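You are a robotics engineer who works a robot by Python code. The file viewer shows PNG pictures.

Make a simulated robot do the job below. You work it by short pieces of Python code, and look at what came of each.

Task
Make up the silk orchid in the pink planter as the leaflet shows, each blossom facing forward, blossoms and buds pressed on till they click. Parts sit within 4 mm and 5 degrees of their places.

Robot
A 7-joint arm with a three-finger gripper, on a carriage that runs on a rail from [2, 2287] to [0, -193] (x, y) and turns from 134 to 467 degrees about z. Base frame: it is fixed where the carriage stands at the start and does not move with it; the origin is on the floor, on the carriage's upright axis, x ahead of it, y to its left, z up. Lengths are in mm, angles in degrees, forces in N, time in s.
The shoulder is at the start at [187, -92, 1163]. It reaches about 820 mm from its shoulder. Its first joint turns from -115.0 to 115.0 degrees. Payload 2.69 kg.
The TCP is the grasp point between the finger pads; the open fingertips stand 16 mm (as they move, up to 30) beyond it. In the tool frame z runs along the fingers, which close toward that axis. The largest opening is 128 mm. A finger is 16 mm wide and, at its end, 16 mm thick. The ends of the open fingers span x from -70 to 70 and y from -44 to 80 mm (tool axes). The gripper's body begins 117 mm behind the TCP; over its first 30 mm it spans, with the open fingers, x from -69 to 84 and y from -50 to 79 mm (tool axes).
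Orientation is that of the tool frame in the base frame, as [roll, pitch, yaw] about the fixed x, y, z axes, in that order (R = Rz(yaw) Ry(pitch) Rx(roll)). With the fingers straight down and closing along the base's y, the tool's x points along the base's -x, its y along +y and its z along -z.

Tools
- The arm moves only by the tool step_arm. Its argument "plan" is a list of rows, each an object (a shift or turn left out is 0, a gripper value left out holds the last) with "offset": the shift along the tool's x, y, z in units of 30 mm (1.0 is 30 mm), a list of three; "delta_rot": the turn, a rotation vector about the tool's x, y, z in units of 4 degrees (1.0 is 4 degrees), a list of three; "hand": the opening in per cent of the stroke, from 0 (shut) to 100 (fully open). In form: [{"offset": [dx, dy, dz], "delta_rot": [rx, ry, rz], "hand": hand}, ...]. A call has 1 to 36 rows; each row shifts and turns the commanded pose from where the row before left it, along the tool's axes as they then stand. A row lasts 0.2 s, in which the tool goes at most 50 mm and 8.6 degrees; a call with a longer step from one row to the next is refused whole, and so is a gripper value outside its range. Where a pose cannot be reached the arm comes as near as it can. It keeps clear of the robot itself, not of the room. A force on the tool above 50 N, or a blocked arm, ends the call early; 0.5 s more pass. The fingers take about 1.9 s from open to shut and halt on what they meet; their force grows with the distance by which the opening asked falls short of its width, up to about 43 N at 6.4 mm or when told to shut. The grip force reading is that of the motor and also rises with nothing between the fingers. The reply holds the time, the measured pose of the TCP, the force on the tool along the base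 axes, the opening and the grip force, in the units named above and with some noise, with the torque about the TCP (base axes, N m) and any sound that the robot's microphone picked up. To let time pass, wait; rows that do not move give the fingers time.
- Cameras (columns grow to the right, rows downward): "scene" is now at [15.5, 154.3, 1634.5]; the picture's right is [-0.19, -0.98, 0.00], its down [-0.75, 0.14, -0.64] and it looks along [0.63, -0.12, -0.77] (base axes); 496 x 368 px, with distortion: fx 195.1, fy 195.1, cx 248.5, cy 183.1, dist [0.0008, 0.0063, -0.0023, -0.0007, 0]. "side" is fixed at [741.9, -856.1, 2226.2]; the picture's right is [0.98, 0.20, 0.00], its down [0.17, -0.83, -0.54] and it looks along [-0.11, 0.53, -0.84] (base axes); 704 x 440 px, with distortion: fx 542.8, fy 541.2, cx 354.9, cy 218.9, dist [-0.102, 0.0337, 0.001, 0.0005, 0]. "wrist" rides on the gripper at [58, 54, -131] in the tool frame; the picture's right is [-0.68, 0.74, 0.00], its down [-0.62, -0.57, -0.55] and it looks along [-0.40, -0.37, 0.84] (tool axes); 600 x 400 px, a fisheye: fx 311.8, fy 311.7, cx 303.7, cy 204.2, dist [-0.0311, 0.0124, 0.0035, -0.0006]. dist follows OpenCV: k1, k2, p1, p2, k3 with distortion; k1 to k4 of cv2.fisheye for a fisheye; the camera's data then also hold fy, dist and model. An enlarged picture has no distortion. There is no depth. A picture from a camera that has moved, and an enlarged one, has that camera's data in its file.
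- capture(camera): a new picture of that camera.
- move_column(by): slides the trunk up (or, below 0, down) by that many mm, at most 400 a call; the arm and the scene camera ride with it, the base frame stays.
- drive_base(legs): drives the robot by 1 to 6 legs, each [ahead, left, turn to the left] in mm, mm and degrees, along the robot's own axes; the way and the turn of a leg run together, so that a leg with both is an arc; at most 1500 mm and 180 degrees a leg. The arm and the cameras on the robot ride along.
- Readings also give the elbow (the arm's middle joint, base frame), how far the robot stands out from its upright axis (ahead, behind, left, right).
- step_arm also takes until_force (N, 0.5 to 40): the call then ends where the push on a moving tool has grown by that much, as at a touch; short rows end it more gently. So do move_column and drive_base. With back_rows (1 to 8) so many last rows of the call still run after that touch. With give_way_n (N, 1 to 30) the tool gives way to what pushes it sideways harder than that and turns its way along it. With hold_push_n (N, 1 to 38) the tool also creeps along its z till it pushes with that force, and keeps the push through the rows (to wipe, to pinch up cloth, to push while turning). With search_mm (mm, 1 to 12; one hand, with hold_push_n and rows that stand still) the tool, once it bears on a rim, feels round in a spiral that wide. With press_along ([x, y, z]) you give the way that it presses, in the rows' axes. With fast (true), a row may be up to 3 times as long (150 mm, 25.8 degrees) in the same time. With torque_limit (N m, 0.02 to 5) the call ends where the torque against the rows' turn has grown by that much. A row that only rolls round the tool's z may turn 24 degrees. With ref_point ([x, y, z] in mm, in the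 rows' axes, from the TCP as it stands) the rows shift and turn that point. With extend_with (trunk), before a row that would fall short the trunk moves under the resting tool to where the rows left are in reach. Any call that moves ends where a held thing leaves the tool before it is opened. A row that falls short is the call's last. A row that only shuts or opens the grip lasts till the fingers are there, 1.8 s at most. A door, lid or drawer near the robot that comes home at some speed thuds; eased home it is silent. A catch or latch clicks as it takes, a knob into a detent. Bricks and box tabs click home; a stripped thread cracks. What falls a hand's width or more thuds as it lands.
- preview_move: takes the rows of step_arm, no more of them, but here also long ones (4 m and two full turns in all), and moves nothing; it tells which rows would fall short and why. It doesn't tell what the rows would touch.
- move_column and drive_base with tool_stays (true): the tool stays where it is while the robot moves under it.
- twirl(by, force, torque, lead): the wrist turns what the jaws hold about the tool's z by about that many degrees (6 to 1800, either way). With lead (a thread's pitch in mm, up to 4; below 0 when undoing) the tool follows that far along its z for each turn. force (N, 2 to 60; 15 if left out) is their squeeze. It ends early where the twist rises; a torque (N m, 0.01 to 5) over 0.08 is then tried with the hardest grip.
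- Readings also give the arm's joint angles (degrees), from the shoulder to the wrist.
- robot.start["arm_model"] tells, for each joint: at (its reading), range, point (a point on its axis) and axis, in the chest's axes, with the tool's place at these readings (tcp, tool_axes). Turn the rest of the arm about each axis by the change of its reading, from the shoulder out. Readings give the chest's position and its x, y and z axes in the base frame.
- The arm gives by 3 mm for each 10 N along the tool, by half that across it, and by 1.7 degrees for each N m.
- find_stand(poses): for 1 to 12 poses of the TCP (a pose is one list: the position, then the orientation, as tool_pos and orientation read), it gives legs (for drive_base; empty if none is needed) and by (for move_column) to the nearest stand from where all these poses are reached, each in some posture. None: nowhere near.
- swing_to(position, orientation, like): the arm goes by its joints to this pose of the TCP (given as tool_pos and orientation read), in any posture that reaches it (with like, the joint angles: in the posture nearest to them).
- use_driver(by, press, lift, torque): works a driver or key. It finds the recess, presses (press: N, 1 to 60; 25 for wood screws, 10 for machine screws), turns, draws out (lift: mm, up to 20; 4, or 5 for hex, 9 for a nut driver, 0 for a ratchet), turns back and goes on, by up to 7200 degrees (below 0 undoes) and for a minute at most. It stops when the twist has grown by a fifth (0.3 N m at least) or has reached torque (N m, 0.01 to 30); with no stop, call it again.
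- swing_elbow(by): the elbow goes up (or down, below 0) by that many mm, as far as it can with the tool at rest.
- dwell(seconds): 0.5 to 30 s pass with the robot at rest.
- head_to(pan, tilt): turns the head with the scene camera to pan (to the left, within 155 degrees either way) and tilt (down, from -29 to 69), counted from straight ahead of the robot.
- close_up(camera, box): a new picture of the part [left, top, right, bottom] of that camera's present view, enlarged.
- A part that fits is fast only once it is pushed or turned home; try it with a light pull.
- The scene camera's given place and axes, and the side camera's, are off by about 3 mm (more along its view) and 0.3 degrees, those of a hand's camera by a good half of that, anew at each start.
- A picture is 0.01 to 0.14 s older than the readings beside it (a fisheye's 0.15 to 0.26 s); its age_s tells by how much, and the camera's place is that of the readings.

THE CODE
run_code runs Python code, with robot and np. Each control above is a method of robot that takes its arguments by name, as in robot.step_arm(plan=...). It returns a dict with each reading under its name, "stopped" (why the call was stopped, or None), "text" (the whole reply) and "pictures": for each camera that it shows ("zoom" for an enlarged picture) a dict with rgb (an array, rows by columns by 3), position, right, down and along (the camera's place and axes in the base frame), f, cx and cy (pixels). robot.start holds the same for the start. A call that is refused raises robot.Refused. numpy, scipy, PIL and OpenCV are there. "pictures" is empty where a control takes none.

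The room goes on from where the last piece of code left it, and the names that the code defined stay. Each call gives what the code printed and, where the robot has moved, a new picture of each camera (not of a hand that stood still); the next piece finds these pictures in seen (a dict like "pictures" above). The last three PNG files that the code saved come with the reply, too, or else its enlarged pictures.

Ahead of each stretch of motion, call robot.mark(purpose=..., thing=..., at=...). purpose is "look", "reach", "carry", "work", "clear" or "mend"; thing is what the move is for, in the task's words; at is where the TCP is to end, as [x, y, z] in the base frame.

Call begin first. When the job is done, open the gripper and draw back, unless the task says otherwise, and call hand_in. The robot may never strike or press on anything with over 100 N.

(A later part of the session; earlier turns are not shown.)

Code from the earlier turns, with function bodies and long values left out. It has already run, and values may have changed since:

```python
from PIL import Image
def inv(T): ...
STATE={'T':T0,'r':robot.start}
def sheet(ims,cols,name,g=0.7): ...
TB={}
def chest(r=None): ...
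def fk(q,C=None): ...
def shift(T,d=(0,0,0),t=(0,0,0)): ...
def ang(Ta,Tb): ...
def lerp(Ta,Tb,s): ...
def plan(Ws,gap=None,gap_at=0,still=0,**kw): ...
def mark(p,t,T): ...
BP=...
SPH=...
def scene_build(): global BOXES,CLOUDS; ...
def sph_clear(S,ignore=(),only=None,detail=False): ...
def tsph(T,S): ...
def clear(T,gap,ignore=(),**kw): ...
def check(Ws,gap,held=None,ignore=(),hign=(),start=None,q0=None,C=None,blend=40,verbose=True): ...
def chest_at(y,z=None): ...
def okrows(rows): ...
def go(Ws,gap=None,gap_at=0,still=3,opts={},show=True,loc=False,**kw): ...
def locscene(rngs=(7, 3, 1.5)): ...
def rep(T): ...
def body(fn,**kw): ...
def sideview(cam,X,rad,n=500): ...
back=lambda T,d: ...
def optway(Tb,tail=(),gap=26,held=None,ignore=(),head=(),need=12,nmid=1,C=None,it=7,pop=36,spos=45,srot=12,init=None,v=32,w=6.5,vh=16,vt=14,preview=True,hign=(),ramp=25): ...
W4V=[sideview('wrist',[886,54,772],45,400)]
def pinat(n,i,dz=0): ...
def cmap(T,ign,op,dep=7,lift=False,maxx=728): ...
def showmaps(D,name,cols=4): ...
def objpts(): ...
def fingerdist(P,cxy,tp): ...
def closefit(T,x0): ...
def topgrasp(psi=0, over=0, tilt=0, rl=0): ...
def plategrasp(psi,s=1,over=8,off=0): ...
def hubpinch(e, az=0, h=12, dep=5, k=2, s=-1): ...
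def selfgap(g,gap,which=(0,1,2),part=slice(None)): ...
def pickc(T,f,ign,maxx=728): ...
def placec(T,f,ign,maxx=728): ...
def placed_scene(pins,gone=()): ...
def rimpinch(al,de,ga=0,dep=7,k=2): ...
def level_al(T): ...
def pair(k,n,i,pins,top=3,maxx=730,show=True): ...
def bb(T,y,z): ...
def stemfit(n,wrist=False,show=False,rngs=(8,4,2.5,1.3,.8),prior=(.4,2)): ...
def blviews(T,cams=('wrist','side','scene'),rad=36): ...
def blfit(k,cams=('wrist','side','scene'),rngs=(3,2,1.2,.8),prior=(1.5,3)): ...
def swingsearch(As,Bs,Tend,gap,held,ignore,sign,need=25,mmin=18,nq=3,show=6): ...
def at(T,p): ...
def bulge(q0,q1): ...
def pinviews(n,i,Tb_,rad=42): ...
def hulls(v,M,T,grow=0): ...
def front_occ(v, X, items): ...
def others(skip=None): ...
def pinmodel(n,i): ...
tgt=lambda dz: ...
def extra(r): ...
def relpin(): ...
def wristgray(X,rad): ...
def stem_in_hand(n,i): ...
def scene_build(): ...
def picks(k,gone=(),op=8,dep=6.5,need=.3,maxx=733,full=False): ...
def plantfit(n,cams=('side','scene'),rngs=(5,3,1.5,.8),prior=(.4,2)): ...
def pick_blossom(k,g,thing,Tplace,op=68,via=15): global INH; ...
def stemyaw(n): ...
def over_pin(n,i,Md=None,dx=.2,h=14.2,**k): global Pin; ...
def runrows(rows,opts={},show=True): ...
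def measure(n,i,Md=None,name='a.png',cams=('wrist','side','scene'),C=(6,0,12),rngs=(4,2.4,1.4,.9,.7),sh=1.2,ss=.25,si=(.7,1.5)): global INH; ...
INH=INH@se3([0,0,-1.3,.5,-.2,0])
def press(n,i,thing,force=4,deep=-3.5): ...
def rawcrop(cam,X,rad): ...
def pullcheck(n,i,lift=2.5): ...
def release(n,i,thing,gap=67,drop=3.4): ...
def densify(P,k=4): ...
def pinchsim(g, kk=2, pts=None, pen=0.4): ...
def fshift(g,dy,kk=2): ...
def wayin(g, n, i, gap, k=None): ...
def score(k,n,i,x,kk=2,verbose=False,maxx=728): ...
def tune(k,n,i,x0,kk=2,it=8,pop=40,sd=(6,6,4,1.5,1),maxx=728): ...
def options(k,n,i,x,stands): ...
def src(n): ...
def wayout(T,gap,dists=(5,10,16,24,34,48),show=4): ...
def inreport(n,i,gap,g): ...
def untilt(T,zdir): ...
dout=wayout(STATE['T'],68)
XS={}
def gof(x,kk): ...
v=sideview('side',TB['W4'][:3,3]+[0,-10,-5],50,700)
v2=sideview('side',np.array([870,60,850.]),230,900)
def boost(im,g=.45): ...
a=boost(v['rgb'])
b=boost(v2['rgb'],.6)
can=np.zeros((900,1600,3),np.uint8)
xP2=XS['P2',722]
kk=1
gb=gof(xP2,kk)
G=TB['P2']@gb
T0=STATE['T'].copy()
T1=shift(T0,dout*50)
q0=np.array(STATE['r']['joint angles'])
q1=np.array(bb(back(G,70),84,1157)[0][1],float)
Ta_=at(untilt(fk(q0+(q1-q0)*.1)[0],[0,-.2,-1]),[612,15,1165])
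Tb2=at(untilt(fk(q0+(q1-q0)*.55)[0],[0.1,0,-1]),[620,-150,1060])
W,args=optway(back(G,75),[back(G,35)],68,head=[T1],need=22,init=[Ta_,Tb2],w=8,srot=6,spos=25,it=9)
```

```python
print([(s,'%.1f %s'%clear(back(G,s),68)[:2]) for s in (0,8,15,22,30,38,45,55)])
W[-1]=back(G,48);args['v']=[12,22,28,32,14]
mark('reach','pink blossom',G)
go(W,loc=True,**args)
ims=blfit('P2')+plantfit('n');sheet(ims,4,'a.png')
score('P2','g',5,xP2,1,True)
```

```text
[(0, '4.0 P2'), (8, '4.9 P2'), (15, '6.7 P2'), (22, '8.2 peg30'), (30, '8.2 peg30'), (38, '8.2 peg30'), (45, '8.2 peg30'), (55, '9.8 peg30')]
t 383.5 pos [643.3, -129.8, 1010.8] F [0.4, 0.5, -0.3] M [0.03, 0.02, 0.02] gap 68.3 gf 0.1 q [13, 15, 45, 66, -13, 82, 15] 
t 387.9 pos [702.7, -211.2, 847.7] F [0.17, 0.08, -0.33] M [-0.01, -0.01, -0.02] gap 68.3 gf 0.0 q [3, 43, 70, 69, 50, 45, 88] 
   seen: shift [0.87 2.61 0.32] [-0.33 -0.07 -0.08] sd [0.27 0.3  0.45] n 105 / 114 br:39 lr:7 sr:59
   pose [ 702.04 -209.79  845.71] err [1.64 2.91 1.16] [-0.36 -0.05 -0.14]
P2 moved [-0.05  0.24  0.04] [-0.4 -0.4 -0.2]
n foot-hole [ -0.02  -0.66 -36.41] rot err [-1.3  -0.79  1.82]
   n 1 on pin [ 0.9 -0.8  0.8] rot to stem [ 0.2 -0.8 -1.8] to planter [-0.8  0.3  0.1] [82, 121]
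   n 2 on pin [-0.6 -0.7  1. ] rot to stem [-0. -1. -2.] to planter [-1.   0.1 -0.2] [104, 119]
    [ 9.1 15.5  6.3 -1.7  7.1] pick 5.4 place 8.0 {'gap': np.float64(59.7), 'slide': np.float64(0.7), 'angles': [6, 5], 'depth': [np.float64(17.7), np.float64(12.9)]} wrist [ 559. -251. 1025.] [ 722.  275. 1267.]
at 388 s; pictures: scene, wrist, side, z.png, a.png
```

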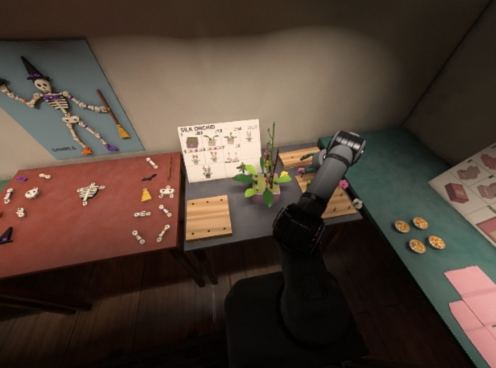

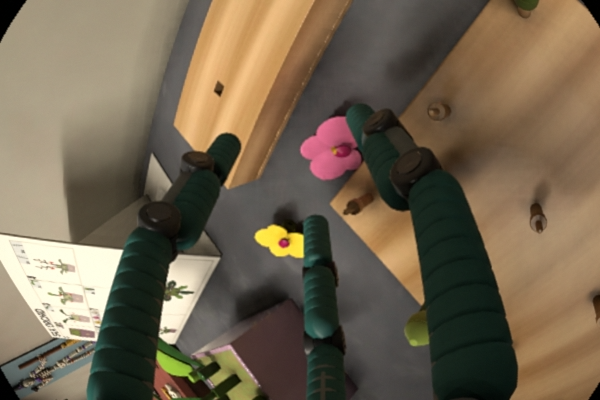

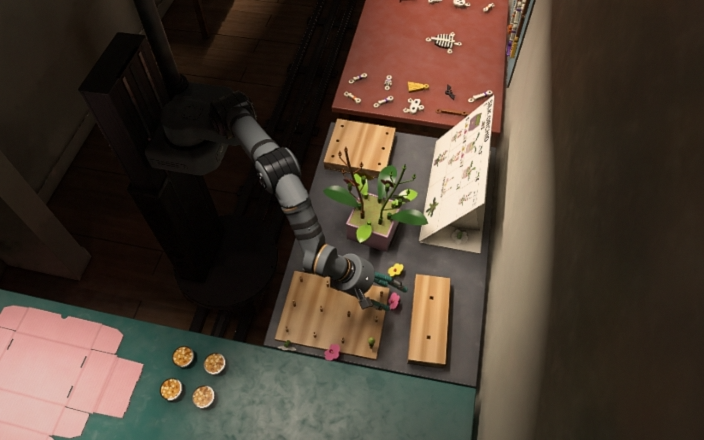

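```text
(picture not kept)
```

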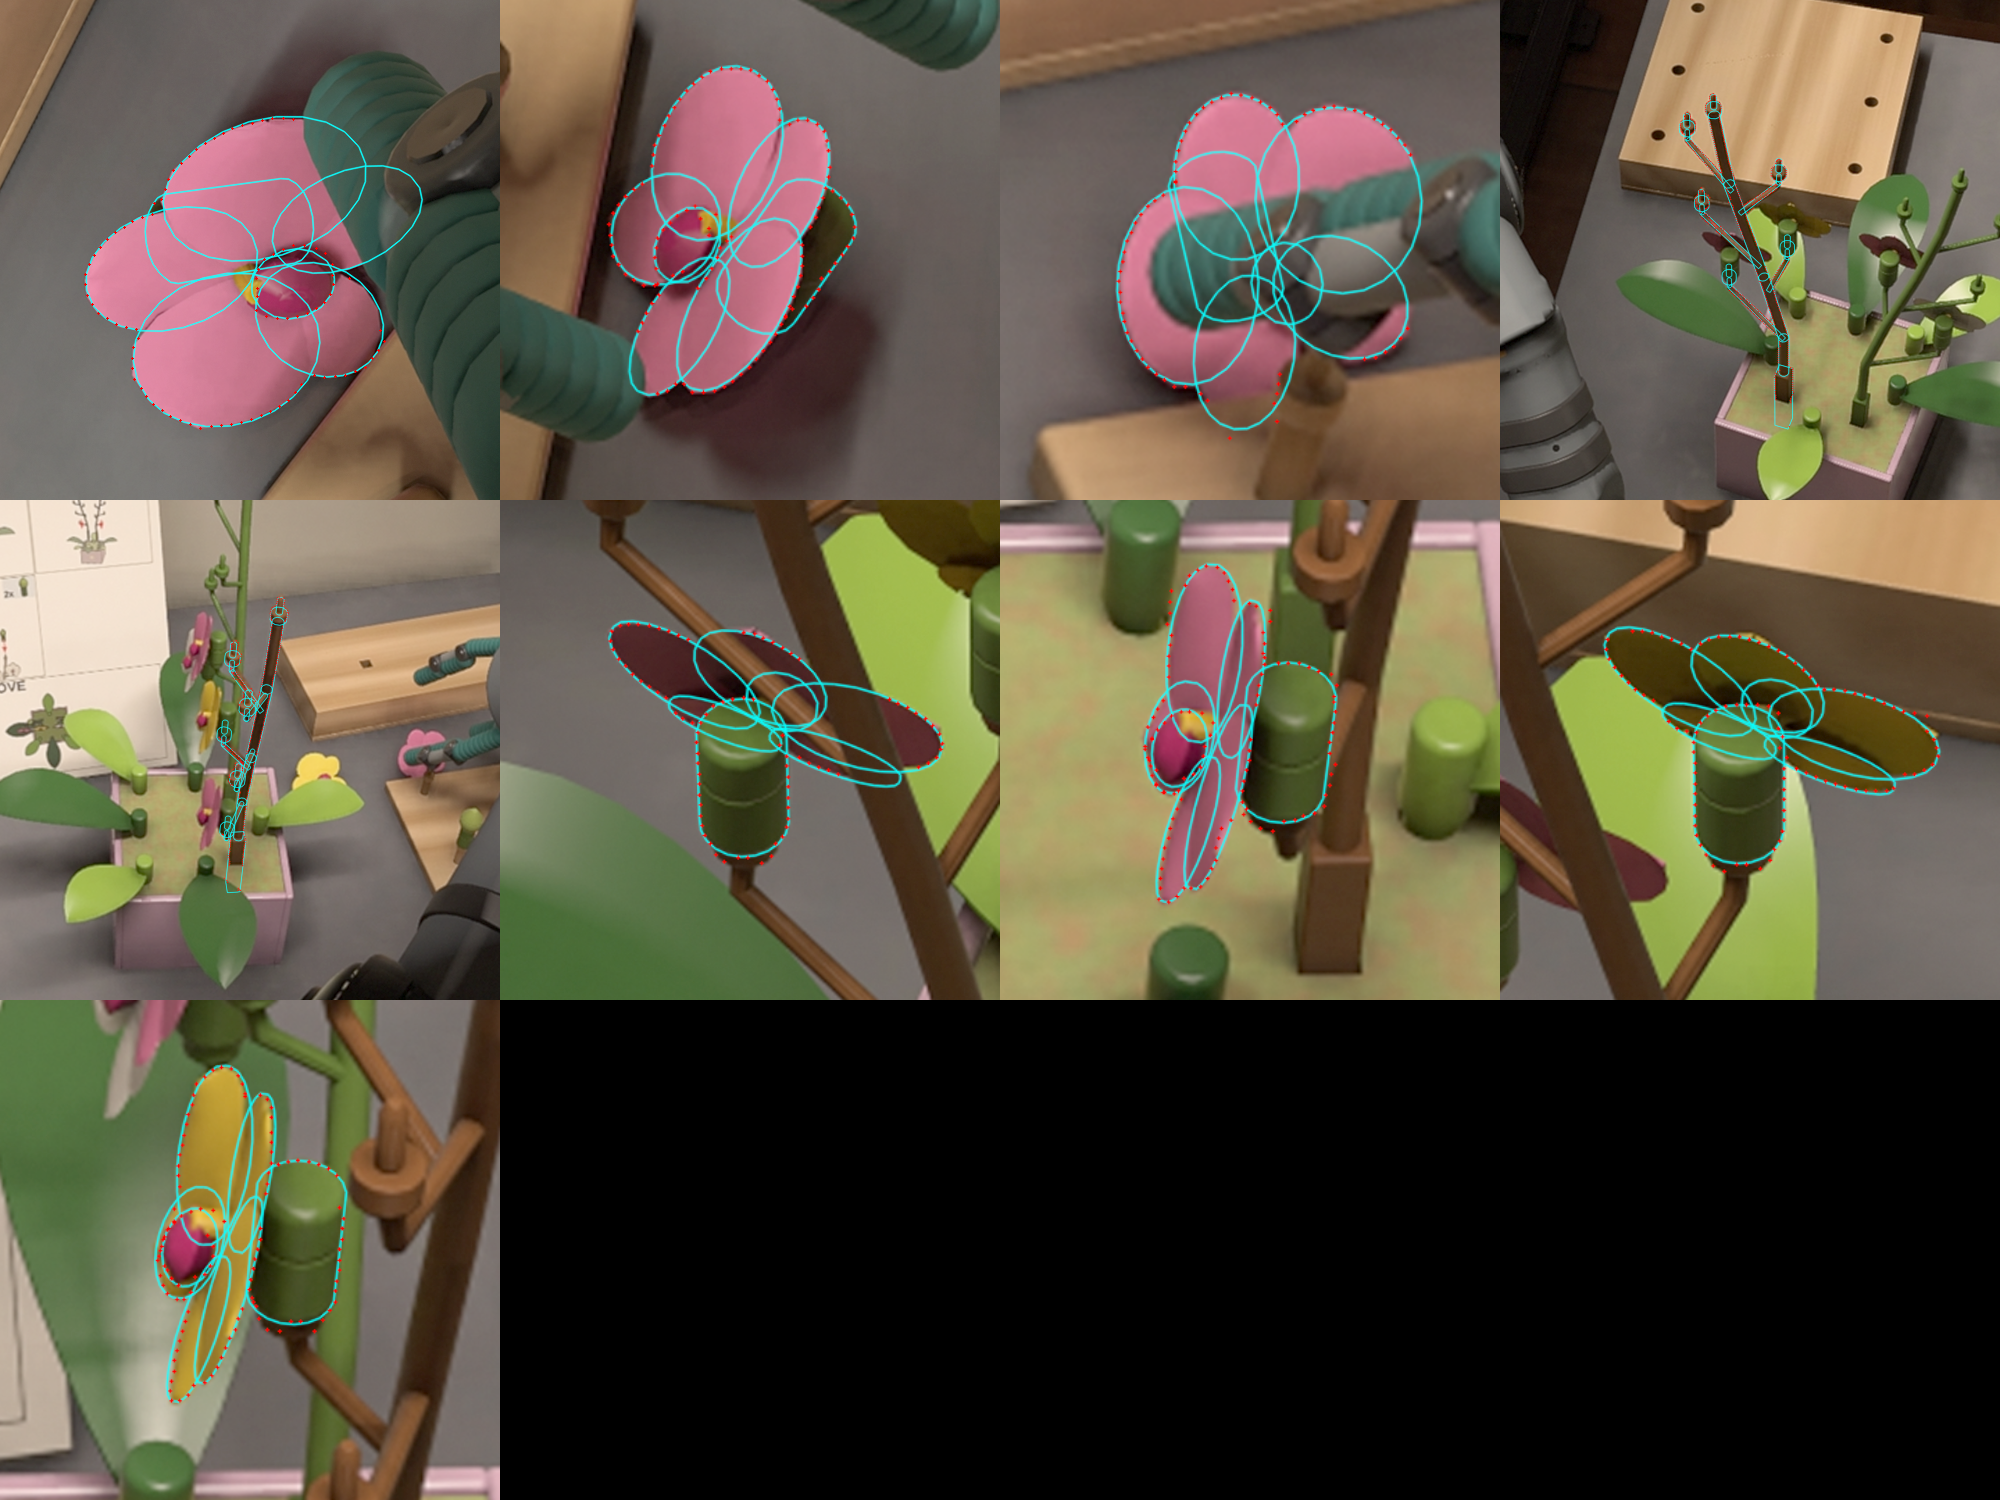

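```python
G=TB['P2']@gb
r=go([back(G,32)],v=10,still=0,show=False,opts={'until_force':4}) if False else None
pick_blossom('P2',gb,'pink blossom',pinat('g',5)@gb,via=30)
```

```text
t 390.3 pos [728.4, -206.5, 808.0] F [0.0, -0.5, 0.4] M [-0.01, -0.02, 0.0] gap 68.3 gf 0.1 q [6, 36, 79, 60, 52, 43, 90] 
   pose [ 728.62 -204.41  807.27] err [-0.33 -0.51  0.13] [0.06 0.01 0.04]
t 391.9 pos [728.4, -206.5, 808.0] F [0.07, -0.05, -0.03] M [-0.02, 0.0, 0.05] gap 60.1 gf 42.1 q [6, 36, 79, 60, 52, 43, 90] 
   held: in hand [-1.83  1.51  0.64 -1.69 -0.8  -0.09] hand [-0.76  0.76 -0.6   0.04 -0.06 -0.03] sd [0.35 0.35 0.26 0.39 0.38 0.31 0.26 0.24 0.47] med 0.46 237
   centre in hand [-16.   10.4  20.3] planned [-18.2  10.4  18.9]
at 392 s; pictures: scene, wrist, side, z.png, a.png
```

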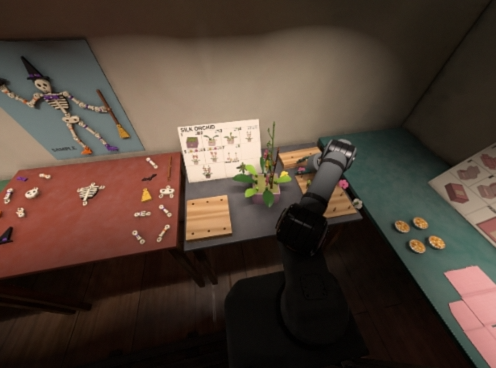

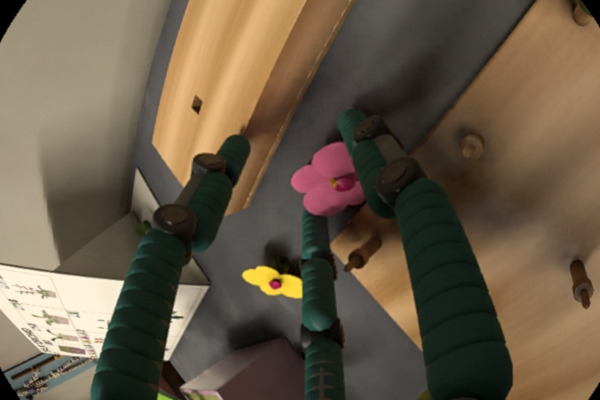

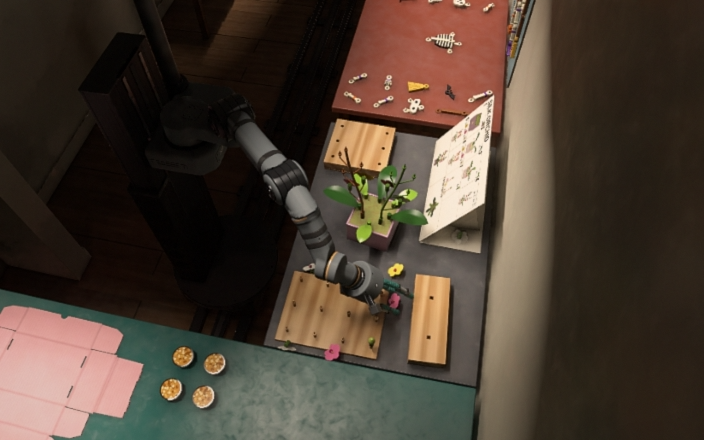

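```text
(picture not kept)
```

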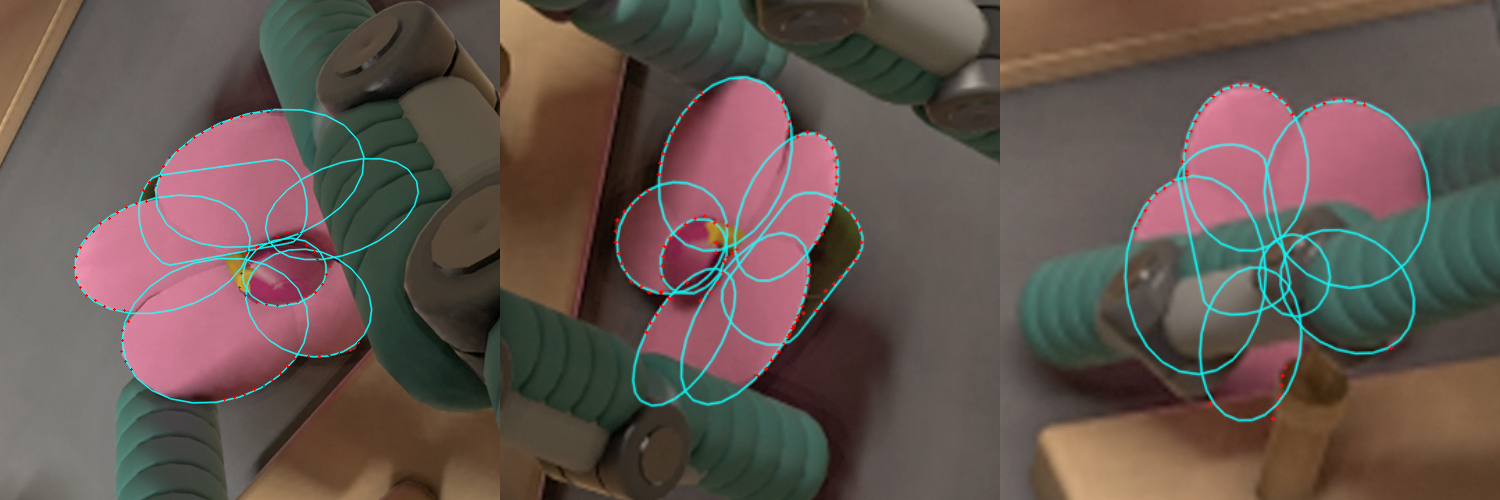

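```python
W4VS=[v for v in [sideview('wrist',TB['W4'][:3,3]+[0,-10,-5],45,600)] if v is not None]
del TB['P2'];scene_build();held=tsph(INH,SPH['bl']);g=inv(INH)
def inreport(n,i,gap,g,y=None,z=None,dz=17):
    w=wayin(g,n,i,gap);print(w);Ph=pinat(n,i,dz)@g
    print('   on pin',[round(clear(pinat(n,i,z_)@g,gap)[0],1) for z_ in (17,14,10,5,0)],'open',clear(pinat(n,i)@g,gap+8)[:2])
    C=chest()
    for s in (0,8,16,30,50,70):
        T=shift(Ph,w[2]*s);print('  ',s,T[:3,3].round(),'%.1f %s'%clear(T,gap)[:2],'%.1f %s'%sph_clear(tsph(T,held))[:2],bb(T,C[1,3] if y is None else y,z or C[2,3])[0])
    return w,Ph
w,Ph=inreport('g',5,60,g,250,1260)
T0=STATE['T'].copy()
for d in ([0,0,1],[-.3,0,1],[-.2,0,1],[-.55,-.15,.8]): 
    d=np.array(d)/np.linalg.norm(d);print(d.round(2),[(round(clear(shift(T0,d*s),60)[0],1),round(sph_clear(tsph(shift(T0,d*s),held))[0],1)) for s in (0,8,16,30,50)])
```

```text
(np.float64(9.033449618446097), (75, 0), array([0.07, 0.26, 0.96]))
   on pin [np.float64(11.5), np.float64(11.4), np.float64(11.4), np.float64(11.4), np.float64(10.5)] open (np.float64(11.370420794339694), 'stem_g')
   0 [ 721.   32. 1149.] 11.5 stem_g 6.4 stem_g (19, [-5, 3, 69, 43, -93, 100, -60])
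   8 [ 722.   34. 1156.] 13.7 stem_g 13.2 stem_g (18, [-5, 3, 68, 42, -93, 101, -62])
   16 [ 722.   36. 1164.] 15.7 stem_g 20.8 stem_g (17, [-5, 2, 68, 41, -94, 102, -63])
   30 [ 723.   40. 1178.] 20.0 stem_g 26.2 stem_g (14, [-5, 2, 67, 38, -95, 104, -67])
   50 [ 725.   45. 1197.] 30.1 stem_g 33.5 stem_g (10, [-5, 2, 67, 34, -96, 108, -72])
   70 [ 726.   50. 1216.] 44.2 stem_g 46.0 stem_g None
[0. 0. 1.] [(np.float64(6.1), np.float64(-1.2)), (np.float64(9.5), np.float64(6.8)), (np.float64(11.5), np.float64(8.7)), (np.float64(20.3), np.float64(19.8)), (np.float64(34.9), np.float64(26.6))]
[-0.29  0.    0.96] [(np.float64(6.1), np.float64(-1.2)), (np.float64(8.7), np.float64(4.7)), (np.float64(10.2), np.float64(4.8)), (np.float64(17.0), np.float64(14.5)), (np.float64(24.7), np.float64(12.8))]
[-0.2   0.    0.98] [(np.float64(6.1), np.float64(-1.2)), (np.float64(9.0), np.float64(5.4)), (np.float64(10.6), np.float64(6.1)), (np.float64(18.9), np.float64(17.2)), (np.float64(28.0), np.float64(17.3))]
[-0.56 -0.15  0.81] [(np.float64(6.1), np.float64(-1.2)), (np.float64(6.4), np.float64(2.5)), (np.float64(7.0), np.float64(1.1)), (np.float64(7.5), np.float64(7.8)), (np.float64(8.6), np.float64(3.0))]
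at 392 s; pictures: 2165_zoom.png
```

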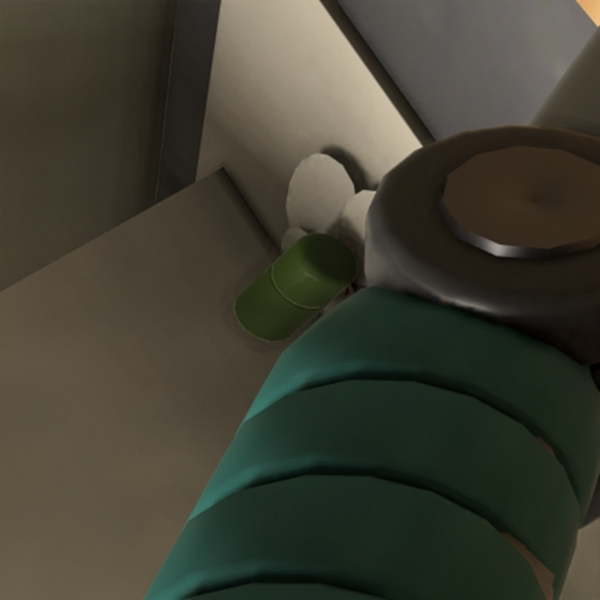

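```python
for d in ([0,.75,.65],[-.15,.75,.65],[-.3,.75,.55],[-.1,.9,.4]):
    d=np.array(d)/np.linalg.norm(d);print(d.round(2),[(round(clear(shift(Ph,d*s),60)[0],1),round(sph_clear(tsph(shift(Ph,d*s),held))[0],1),bb(shift(Ph,d*s),250,1280)[0][0]) for s in (0,8,16,30,50,70)])
din=np.array([-.15,.8,.6]);din/=np.linalg.norm(din);Tf=shift(Ph,din*55);Te=shift(Ph,din*10)
q0=np.array(STATE['r']['joint angles']);q1=np.array(bb(Tf,250,1280)[0][1],float);print(q1)
Tu=at(untilt(fk(q0+(q1-q0)*.55,chest_at(170,1220))[0],[0.05,-.15,-1]),[630,-185,1075]);print(ang(T0,Tu),ang(Tu,Tf))
W1=[shift(T0,[0,0,45]),Tu];q=check(W1,60,held,blend=30);print(okrows(plan(W1,v=[16,36],w=8,blend=30)))
for dy in (0,80,166):
    T=shift(Tu,[0,dy,123]);print(dy,'%.1f %s'%clear(T,60)[:2],'%.1f %s'%sph_clear(tsph(T,held))[:2])
Tm_=at(lerp(Tu,Tf,.6),[655,75,1215])
check([Tm_,Tf,Te],60,held,start=shift(Tu,[0,166,123]),q0=q,C=chest_at(250,1280),blend=60)
```

```text
[0.   0.76 0.65] [(np.float64(11.5), np.float64(6.4), 19), (np.float64(17.6), np.float64(10.7), 19), (np.float64(23.7), np.float64(17.3), 18), (np.float64(34.1), np.float64(30.4), 18), (np.float64(50.1), np.float64(47.7), 15), (np.float64(67.3), np.float64(63.3), 12)]
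[-0.15  0.75  0.65] [(np.float64(11.5), np.float64(6.4), 19), (np.float64(17.5), np.float64(10.6), 20), (np.float64(23.6), np.float64(17.2), 21), (np.float64(34.2), np.float64(30.2), 22), (np.float64(50.2), np.float64(44.1), 22), (np.float64(67.5), np.float64(59.2), 23)]
[-0.31  0.77  0.56] [(np.float64(11.5), np.float64(6.4), 19), (np.float64(17.7), np.float64(10.0), 21), (np.float64(22.8), np.float64(16.3), 23), (np.float64(31.7), np.float64(29.2), 25), (np.float64(48.2), np.float64(42.3), 28), (np.float64(66.2), np.float64(57.4), 31)]
[-0.1   0.91  0.4 ] [(np.float64(11.5), np.float64(6.4), 19), (np.float64(18.7), np.float64(9.0), 20), (np.float64(22.8), np.float64(14.9), 20), (np.float64(31.7), np.float64(27.6), 20), (np.float64(48.3), np.float64(46.9), 20), (np.float64(66.6), np.float64(66.6), 20)]
[ -5.  -2.  65.  46. -94. 105. -60.]
159.1813549644231 102.38507679871417
  leg 0 {'hand': (6.1, 'peg30', 0.0), 'held': (-1.2, 'table', 0.0)}
  leg 1 {'hand': (31.1, 'peg30', 1.05), 'held': (24.5, 'peg30', 1.05)}
  ik err 0.1 q [ 30. -11.  39.  60. -34.  89.  -3.]
(True, 'every row is in reach')
0 150.5 stem_g 172.5 stem_g
80 81.6 stem_g 97.9 stem_g
166 33.1 stem_g 35.7 stem_g
  leg 0 {'hand': (33.1, 'stem_g', 0.0), 'held': (27.7, 'stem_g', 0.29)}
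  leg 1 {}
  leg 2 {'hand': (19.5, 'stem_g', 3.0), 'held': (11.7, 'stem_g', 3.0)}
  ik err 0.2 q [  4. -10.  70.  42. -94. 103. -59.]
at 392 s; pictures: scene, wrist, side
```

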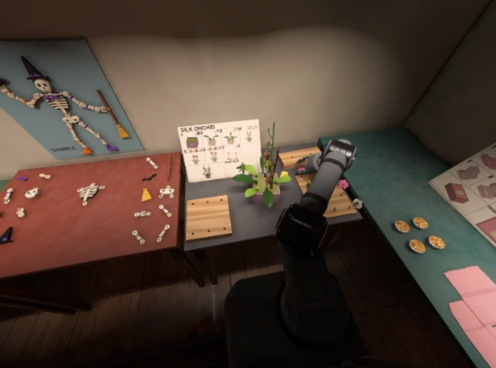

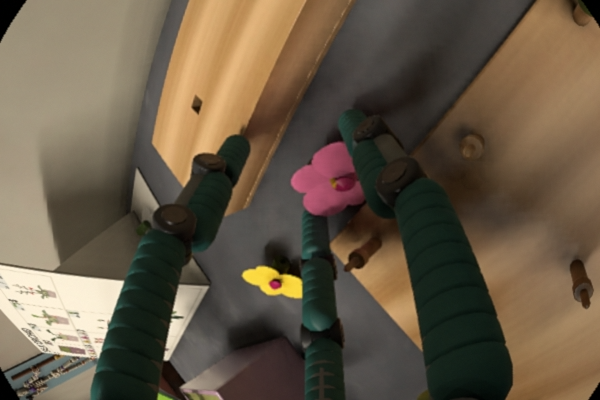

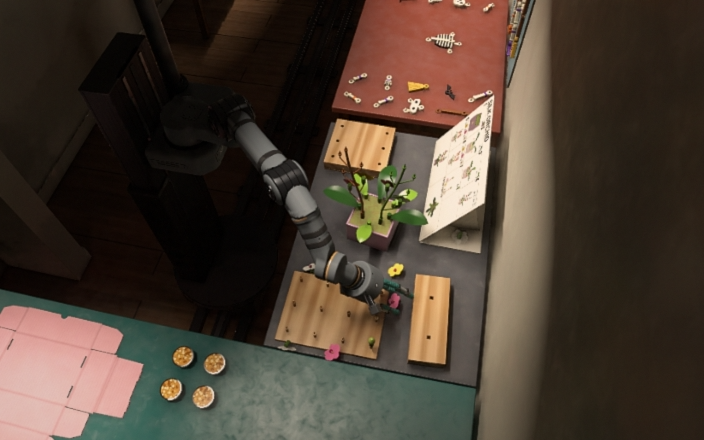

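```python
Tu=at(Tu,[622,-185,1085]);go([W1[0],Tu],v=[16,36],w=8,blend=30,still=0)
body(robot.move_column,by=120)
body(robot.drive_base,legs=[[0,166,0]])
locscene();print(STATE['T'][:3,3],STATE['r']['finger_gap'])
Tm_=at(lerp(STATE['T'],Tf,.6),[655,75,1220])
W=[Tm_,Tf,Te];args=dict(v=[30,26,14],w=7,blend=[80,14]);check(W,60,held,blend=args['blend']);print(okrows(plan(W,**args)))
```

```text
t 397.4 pos [624.2, -187.4, 1085.9] F [-0.3, -1.1, 0.2] M [0.03, -0.01, 0.01] gap 60.1 gf 42.9 q [31, -11, 39, 59, -34, 92, -5] 
   pose [ 622.45 -185.57 1085.08] err [ 0.45 -0.57  0.08] [0.08 0.05 0.02]
t 399.3 pos [625.2, -186.9, 1203.3] F [0.0, -0.7, -0.2] M [0.03, 0.04, 0.01] gap 60.1 gf 42.6 q [30, -11, 38, 60, -34, 91, -5] 
   chest [0.9, 84.0, 1277.6] base [0.8, 82.0, 0.1] 
t 401.2 pos [622.3, -21.5, 1206.6] F [1.1, 0.5, -0.1] M [-0.01, 0.02, 0.01] gap 60.1 gf 43.0 q [30, -11, 38, 61, -34, 90, -4] 
   chest [0.8, 250.3, 1277.0] base [-1.7, 250.0, -0.4] 
   head camera offset [ 0.72 -0.56  1.08  0.01  0.09  0.03] med 0.26 404
[ 622.03  -21.82 1205.45] 60.1
  leg 0 {'held': (36.1, 'stem_g', 0.33)}
  leg 1 {}
  leg 2 {'hand': (19.5, 'stem_g', 3.0), 'held': (11.7, 'stem_g', 3.0)}
  ik err 0.2 q [  4. -10.  70.  42. -94. 103. -59.]
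(True, 'every row is in reach')
at 401 s; pictures: scene, wrist, side, z.png
```

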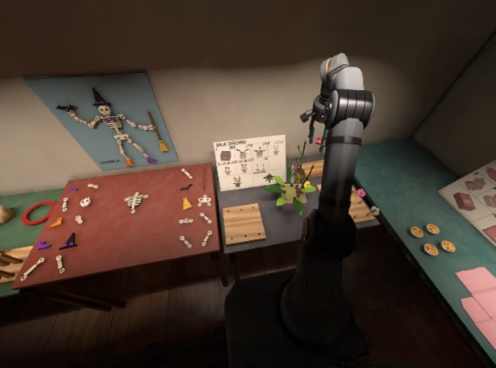

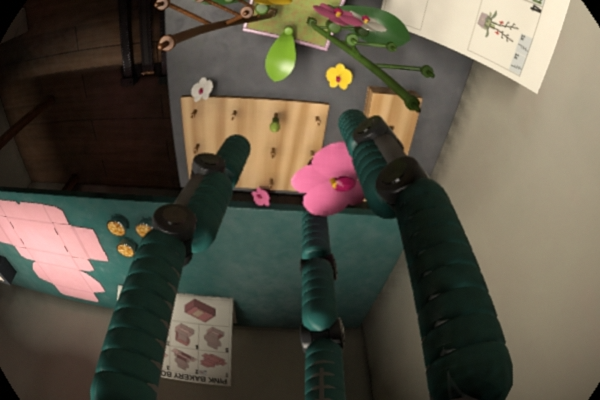

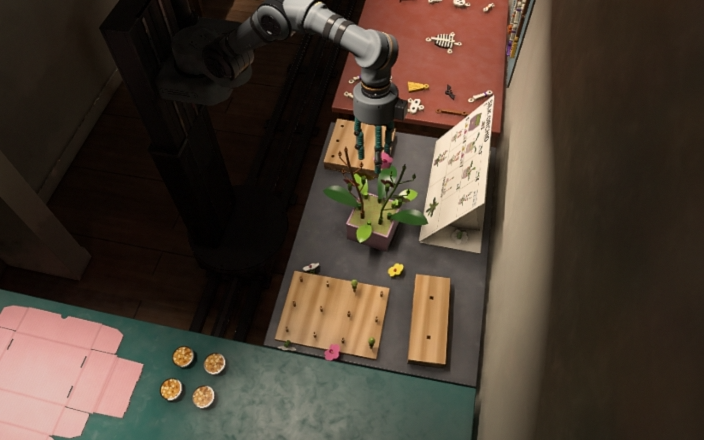

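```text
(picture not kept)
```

```python
go(W,loc=True,**args)
Pin=measure('g',5)
```

```text
t 405.8 pos [721.7, 38.2, 1153.5] F [0.14, 0.21, -0.2] M [0.0, -0.01, 0.0] gap 60.1 gf 42.7 q [3, -8, 70, 41, -94, 103, -60] 
   seen: shift [-0.26 -1.62 -1.59] [ 0.08 -0.1   0.19] sd [1.05 0.91 0.82] n 121 / 126 br:80 sr:41
   pose [ 719.97   37.48 1152.91] err [ 0.18 -2.1  -1.73] [ 0.14 -0.14  0.26]
   hand [ 0.67 -1.01 -0.95 -0.14 -0.06 -0.03] in hand [-0.01 -0.04 -0.18  0.28 -0.48 -0.2 ]
g foot-hole [ -0.51  -0.34 -35.94] rot err [-0.68  1.22 -0.27]
   pin alone [0.15 0.19 0.14] [0, 22, 0]
   hub - pin [ 4.57  2.09 22.01] rot [ 0.3 -0.9  0. ]
at 406 s; pictures: scene, wrist, side, z.png, a.png
```

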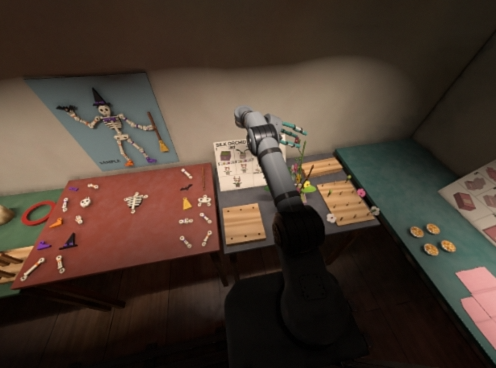

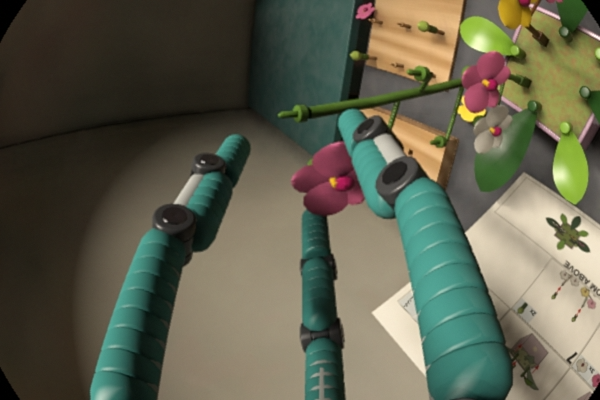

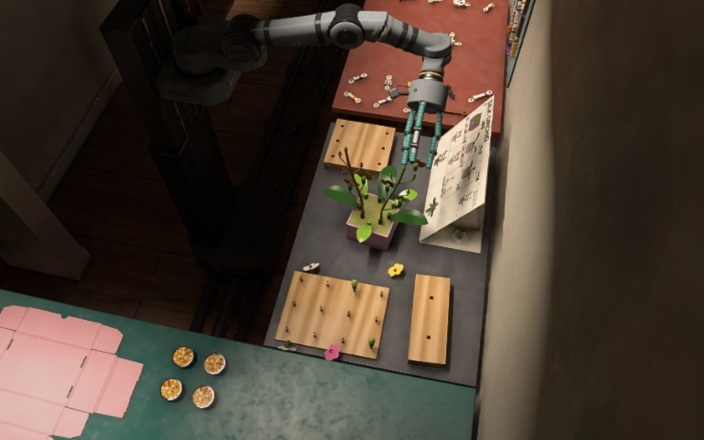

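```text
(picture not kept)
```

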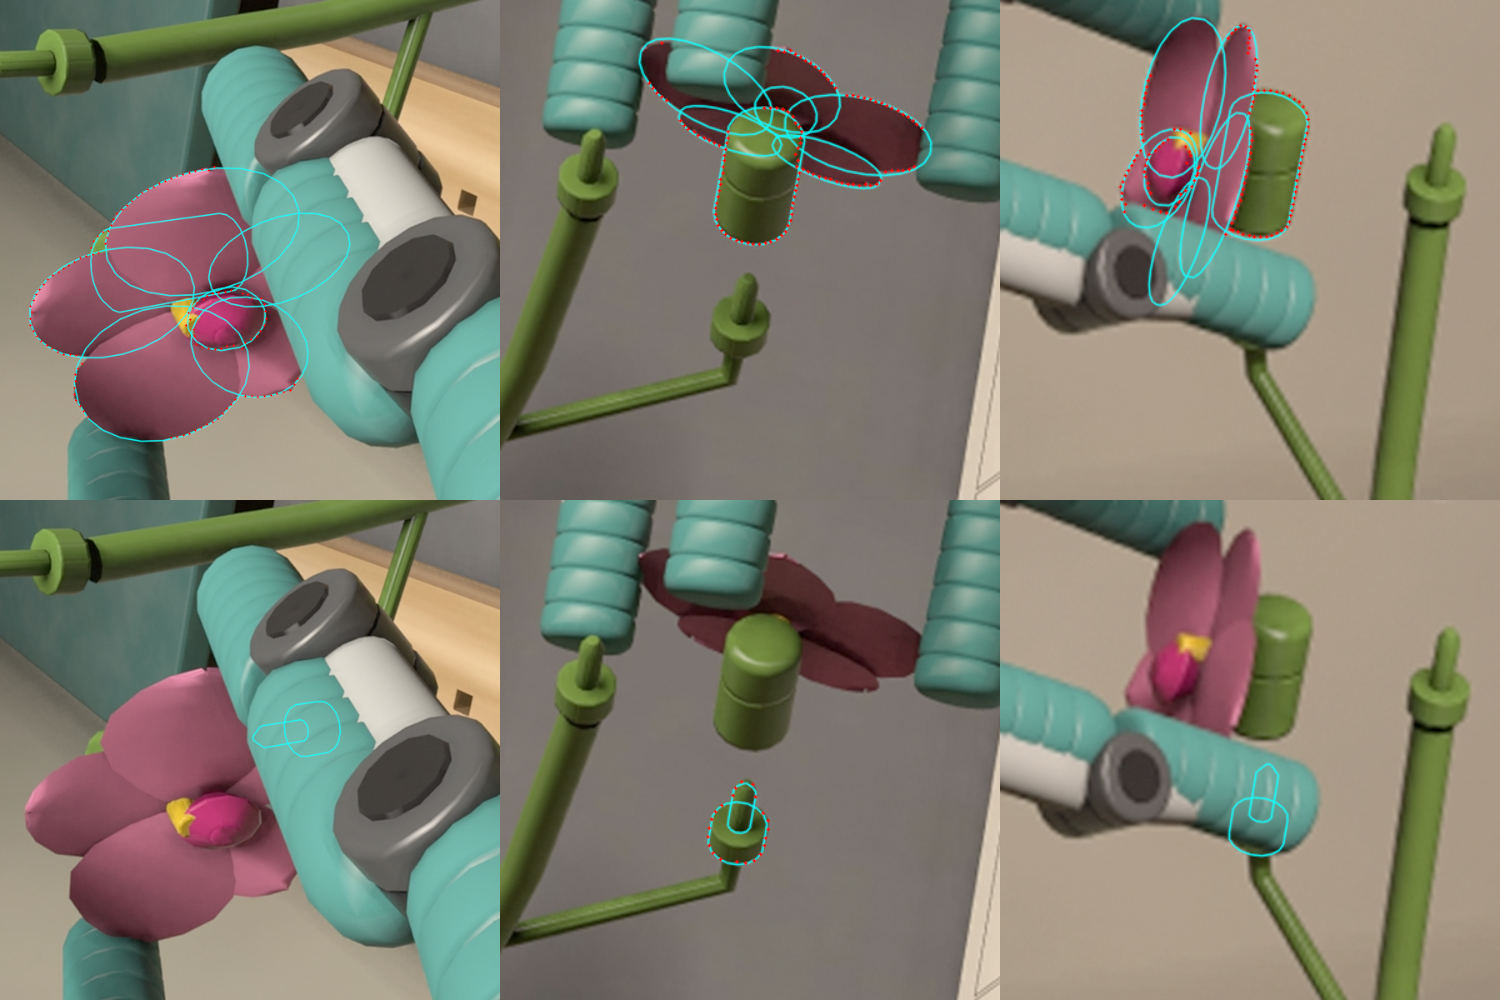

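```python
over_pin('g',5,name='b.png')
Rel=inv(Pin)@STATE['T']@INH
if np.hypot(*Rel[:2,3])<1.5:
    ok=press('g',5,'pink blossom')
    if ok: pullcheck('g',5)
```

```text
hand [ 0.15  0.1  -1.   -0.13  0.01 -0.02] in hand [-0.18 -0.18 -0.15  0.06 -0.11  0.  ]
g foot-hole [ -0.51  -0.26 -35.68] rot err [-0.62  1.28 -0.01]
   pin alone [-0.09  0.06  0.04] [0, 18, 1]
   hub - pin [ 0.95  0.16 14.51] rot [ 0.1 -0.1 -0.2]
   pin now - before [-0.02  0.02  0.1 ]
t 410.9 pos [720.4, 34.2, 1132.1] F [-0.3, 0.8, 0.4] M [0.05, 0.02, 0.03] gap 60.1 gf 43.1 q [3, -8, 74, 40, -94, 102, -57] {'heard': 'snap'}
STOPPED stopped in row 15: the force on the tool changed by as much as was ask
   hub - pin [-0.07  0.33 -0.03] rot [ 0.  -0.  -0.1]
   heard ['snap']
t 413.3 pos [721.5, 33.1, 1133.8] F [-0.71, 0.38, -0.41] M [0.14, 0.31, -0.09] gap 59.5 gf 42.8 q [3, -8, 74, 40, -94, 102, -57] 
   pull ['mean force: [-0.71, 0.38, -0.41]']
at 413 s; pictures: scene, wrist, side, b.png, z.png, a.png
```

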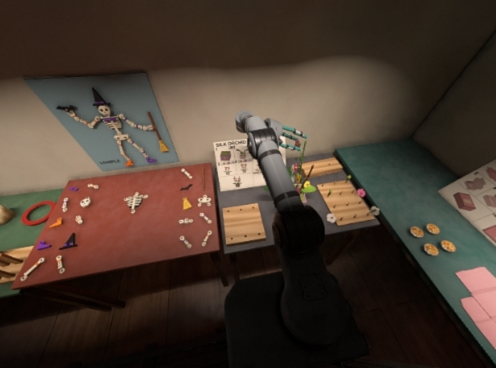

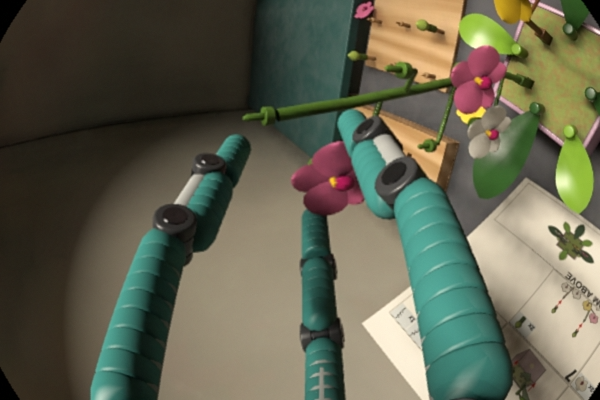

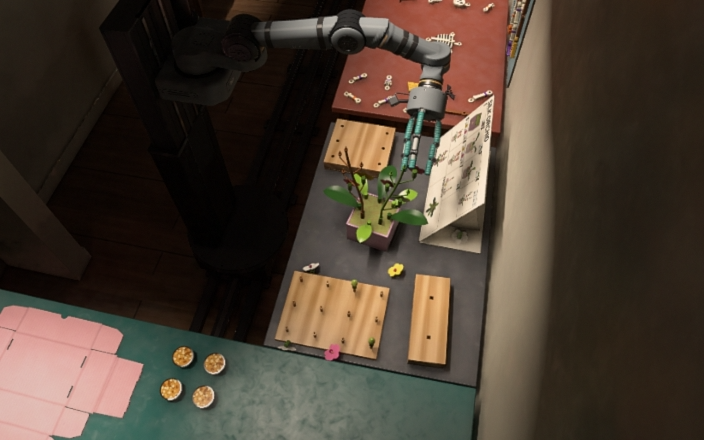

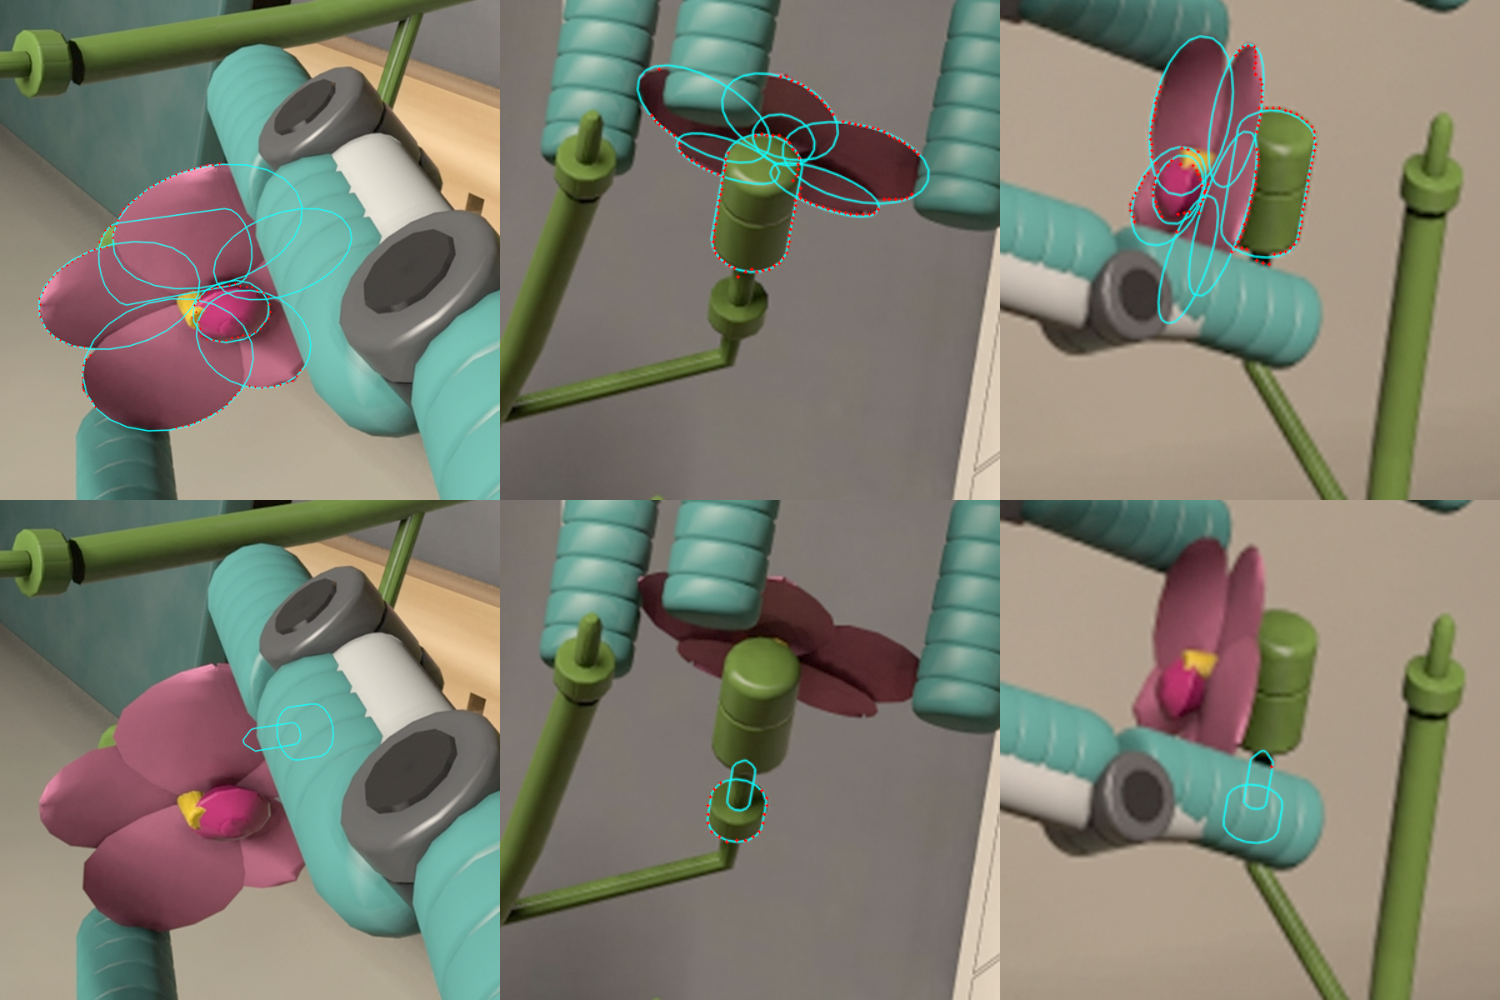

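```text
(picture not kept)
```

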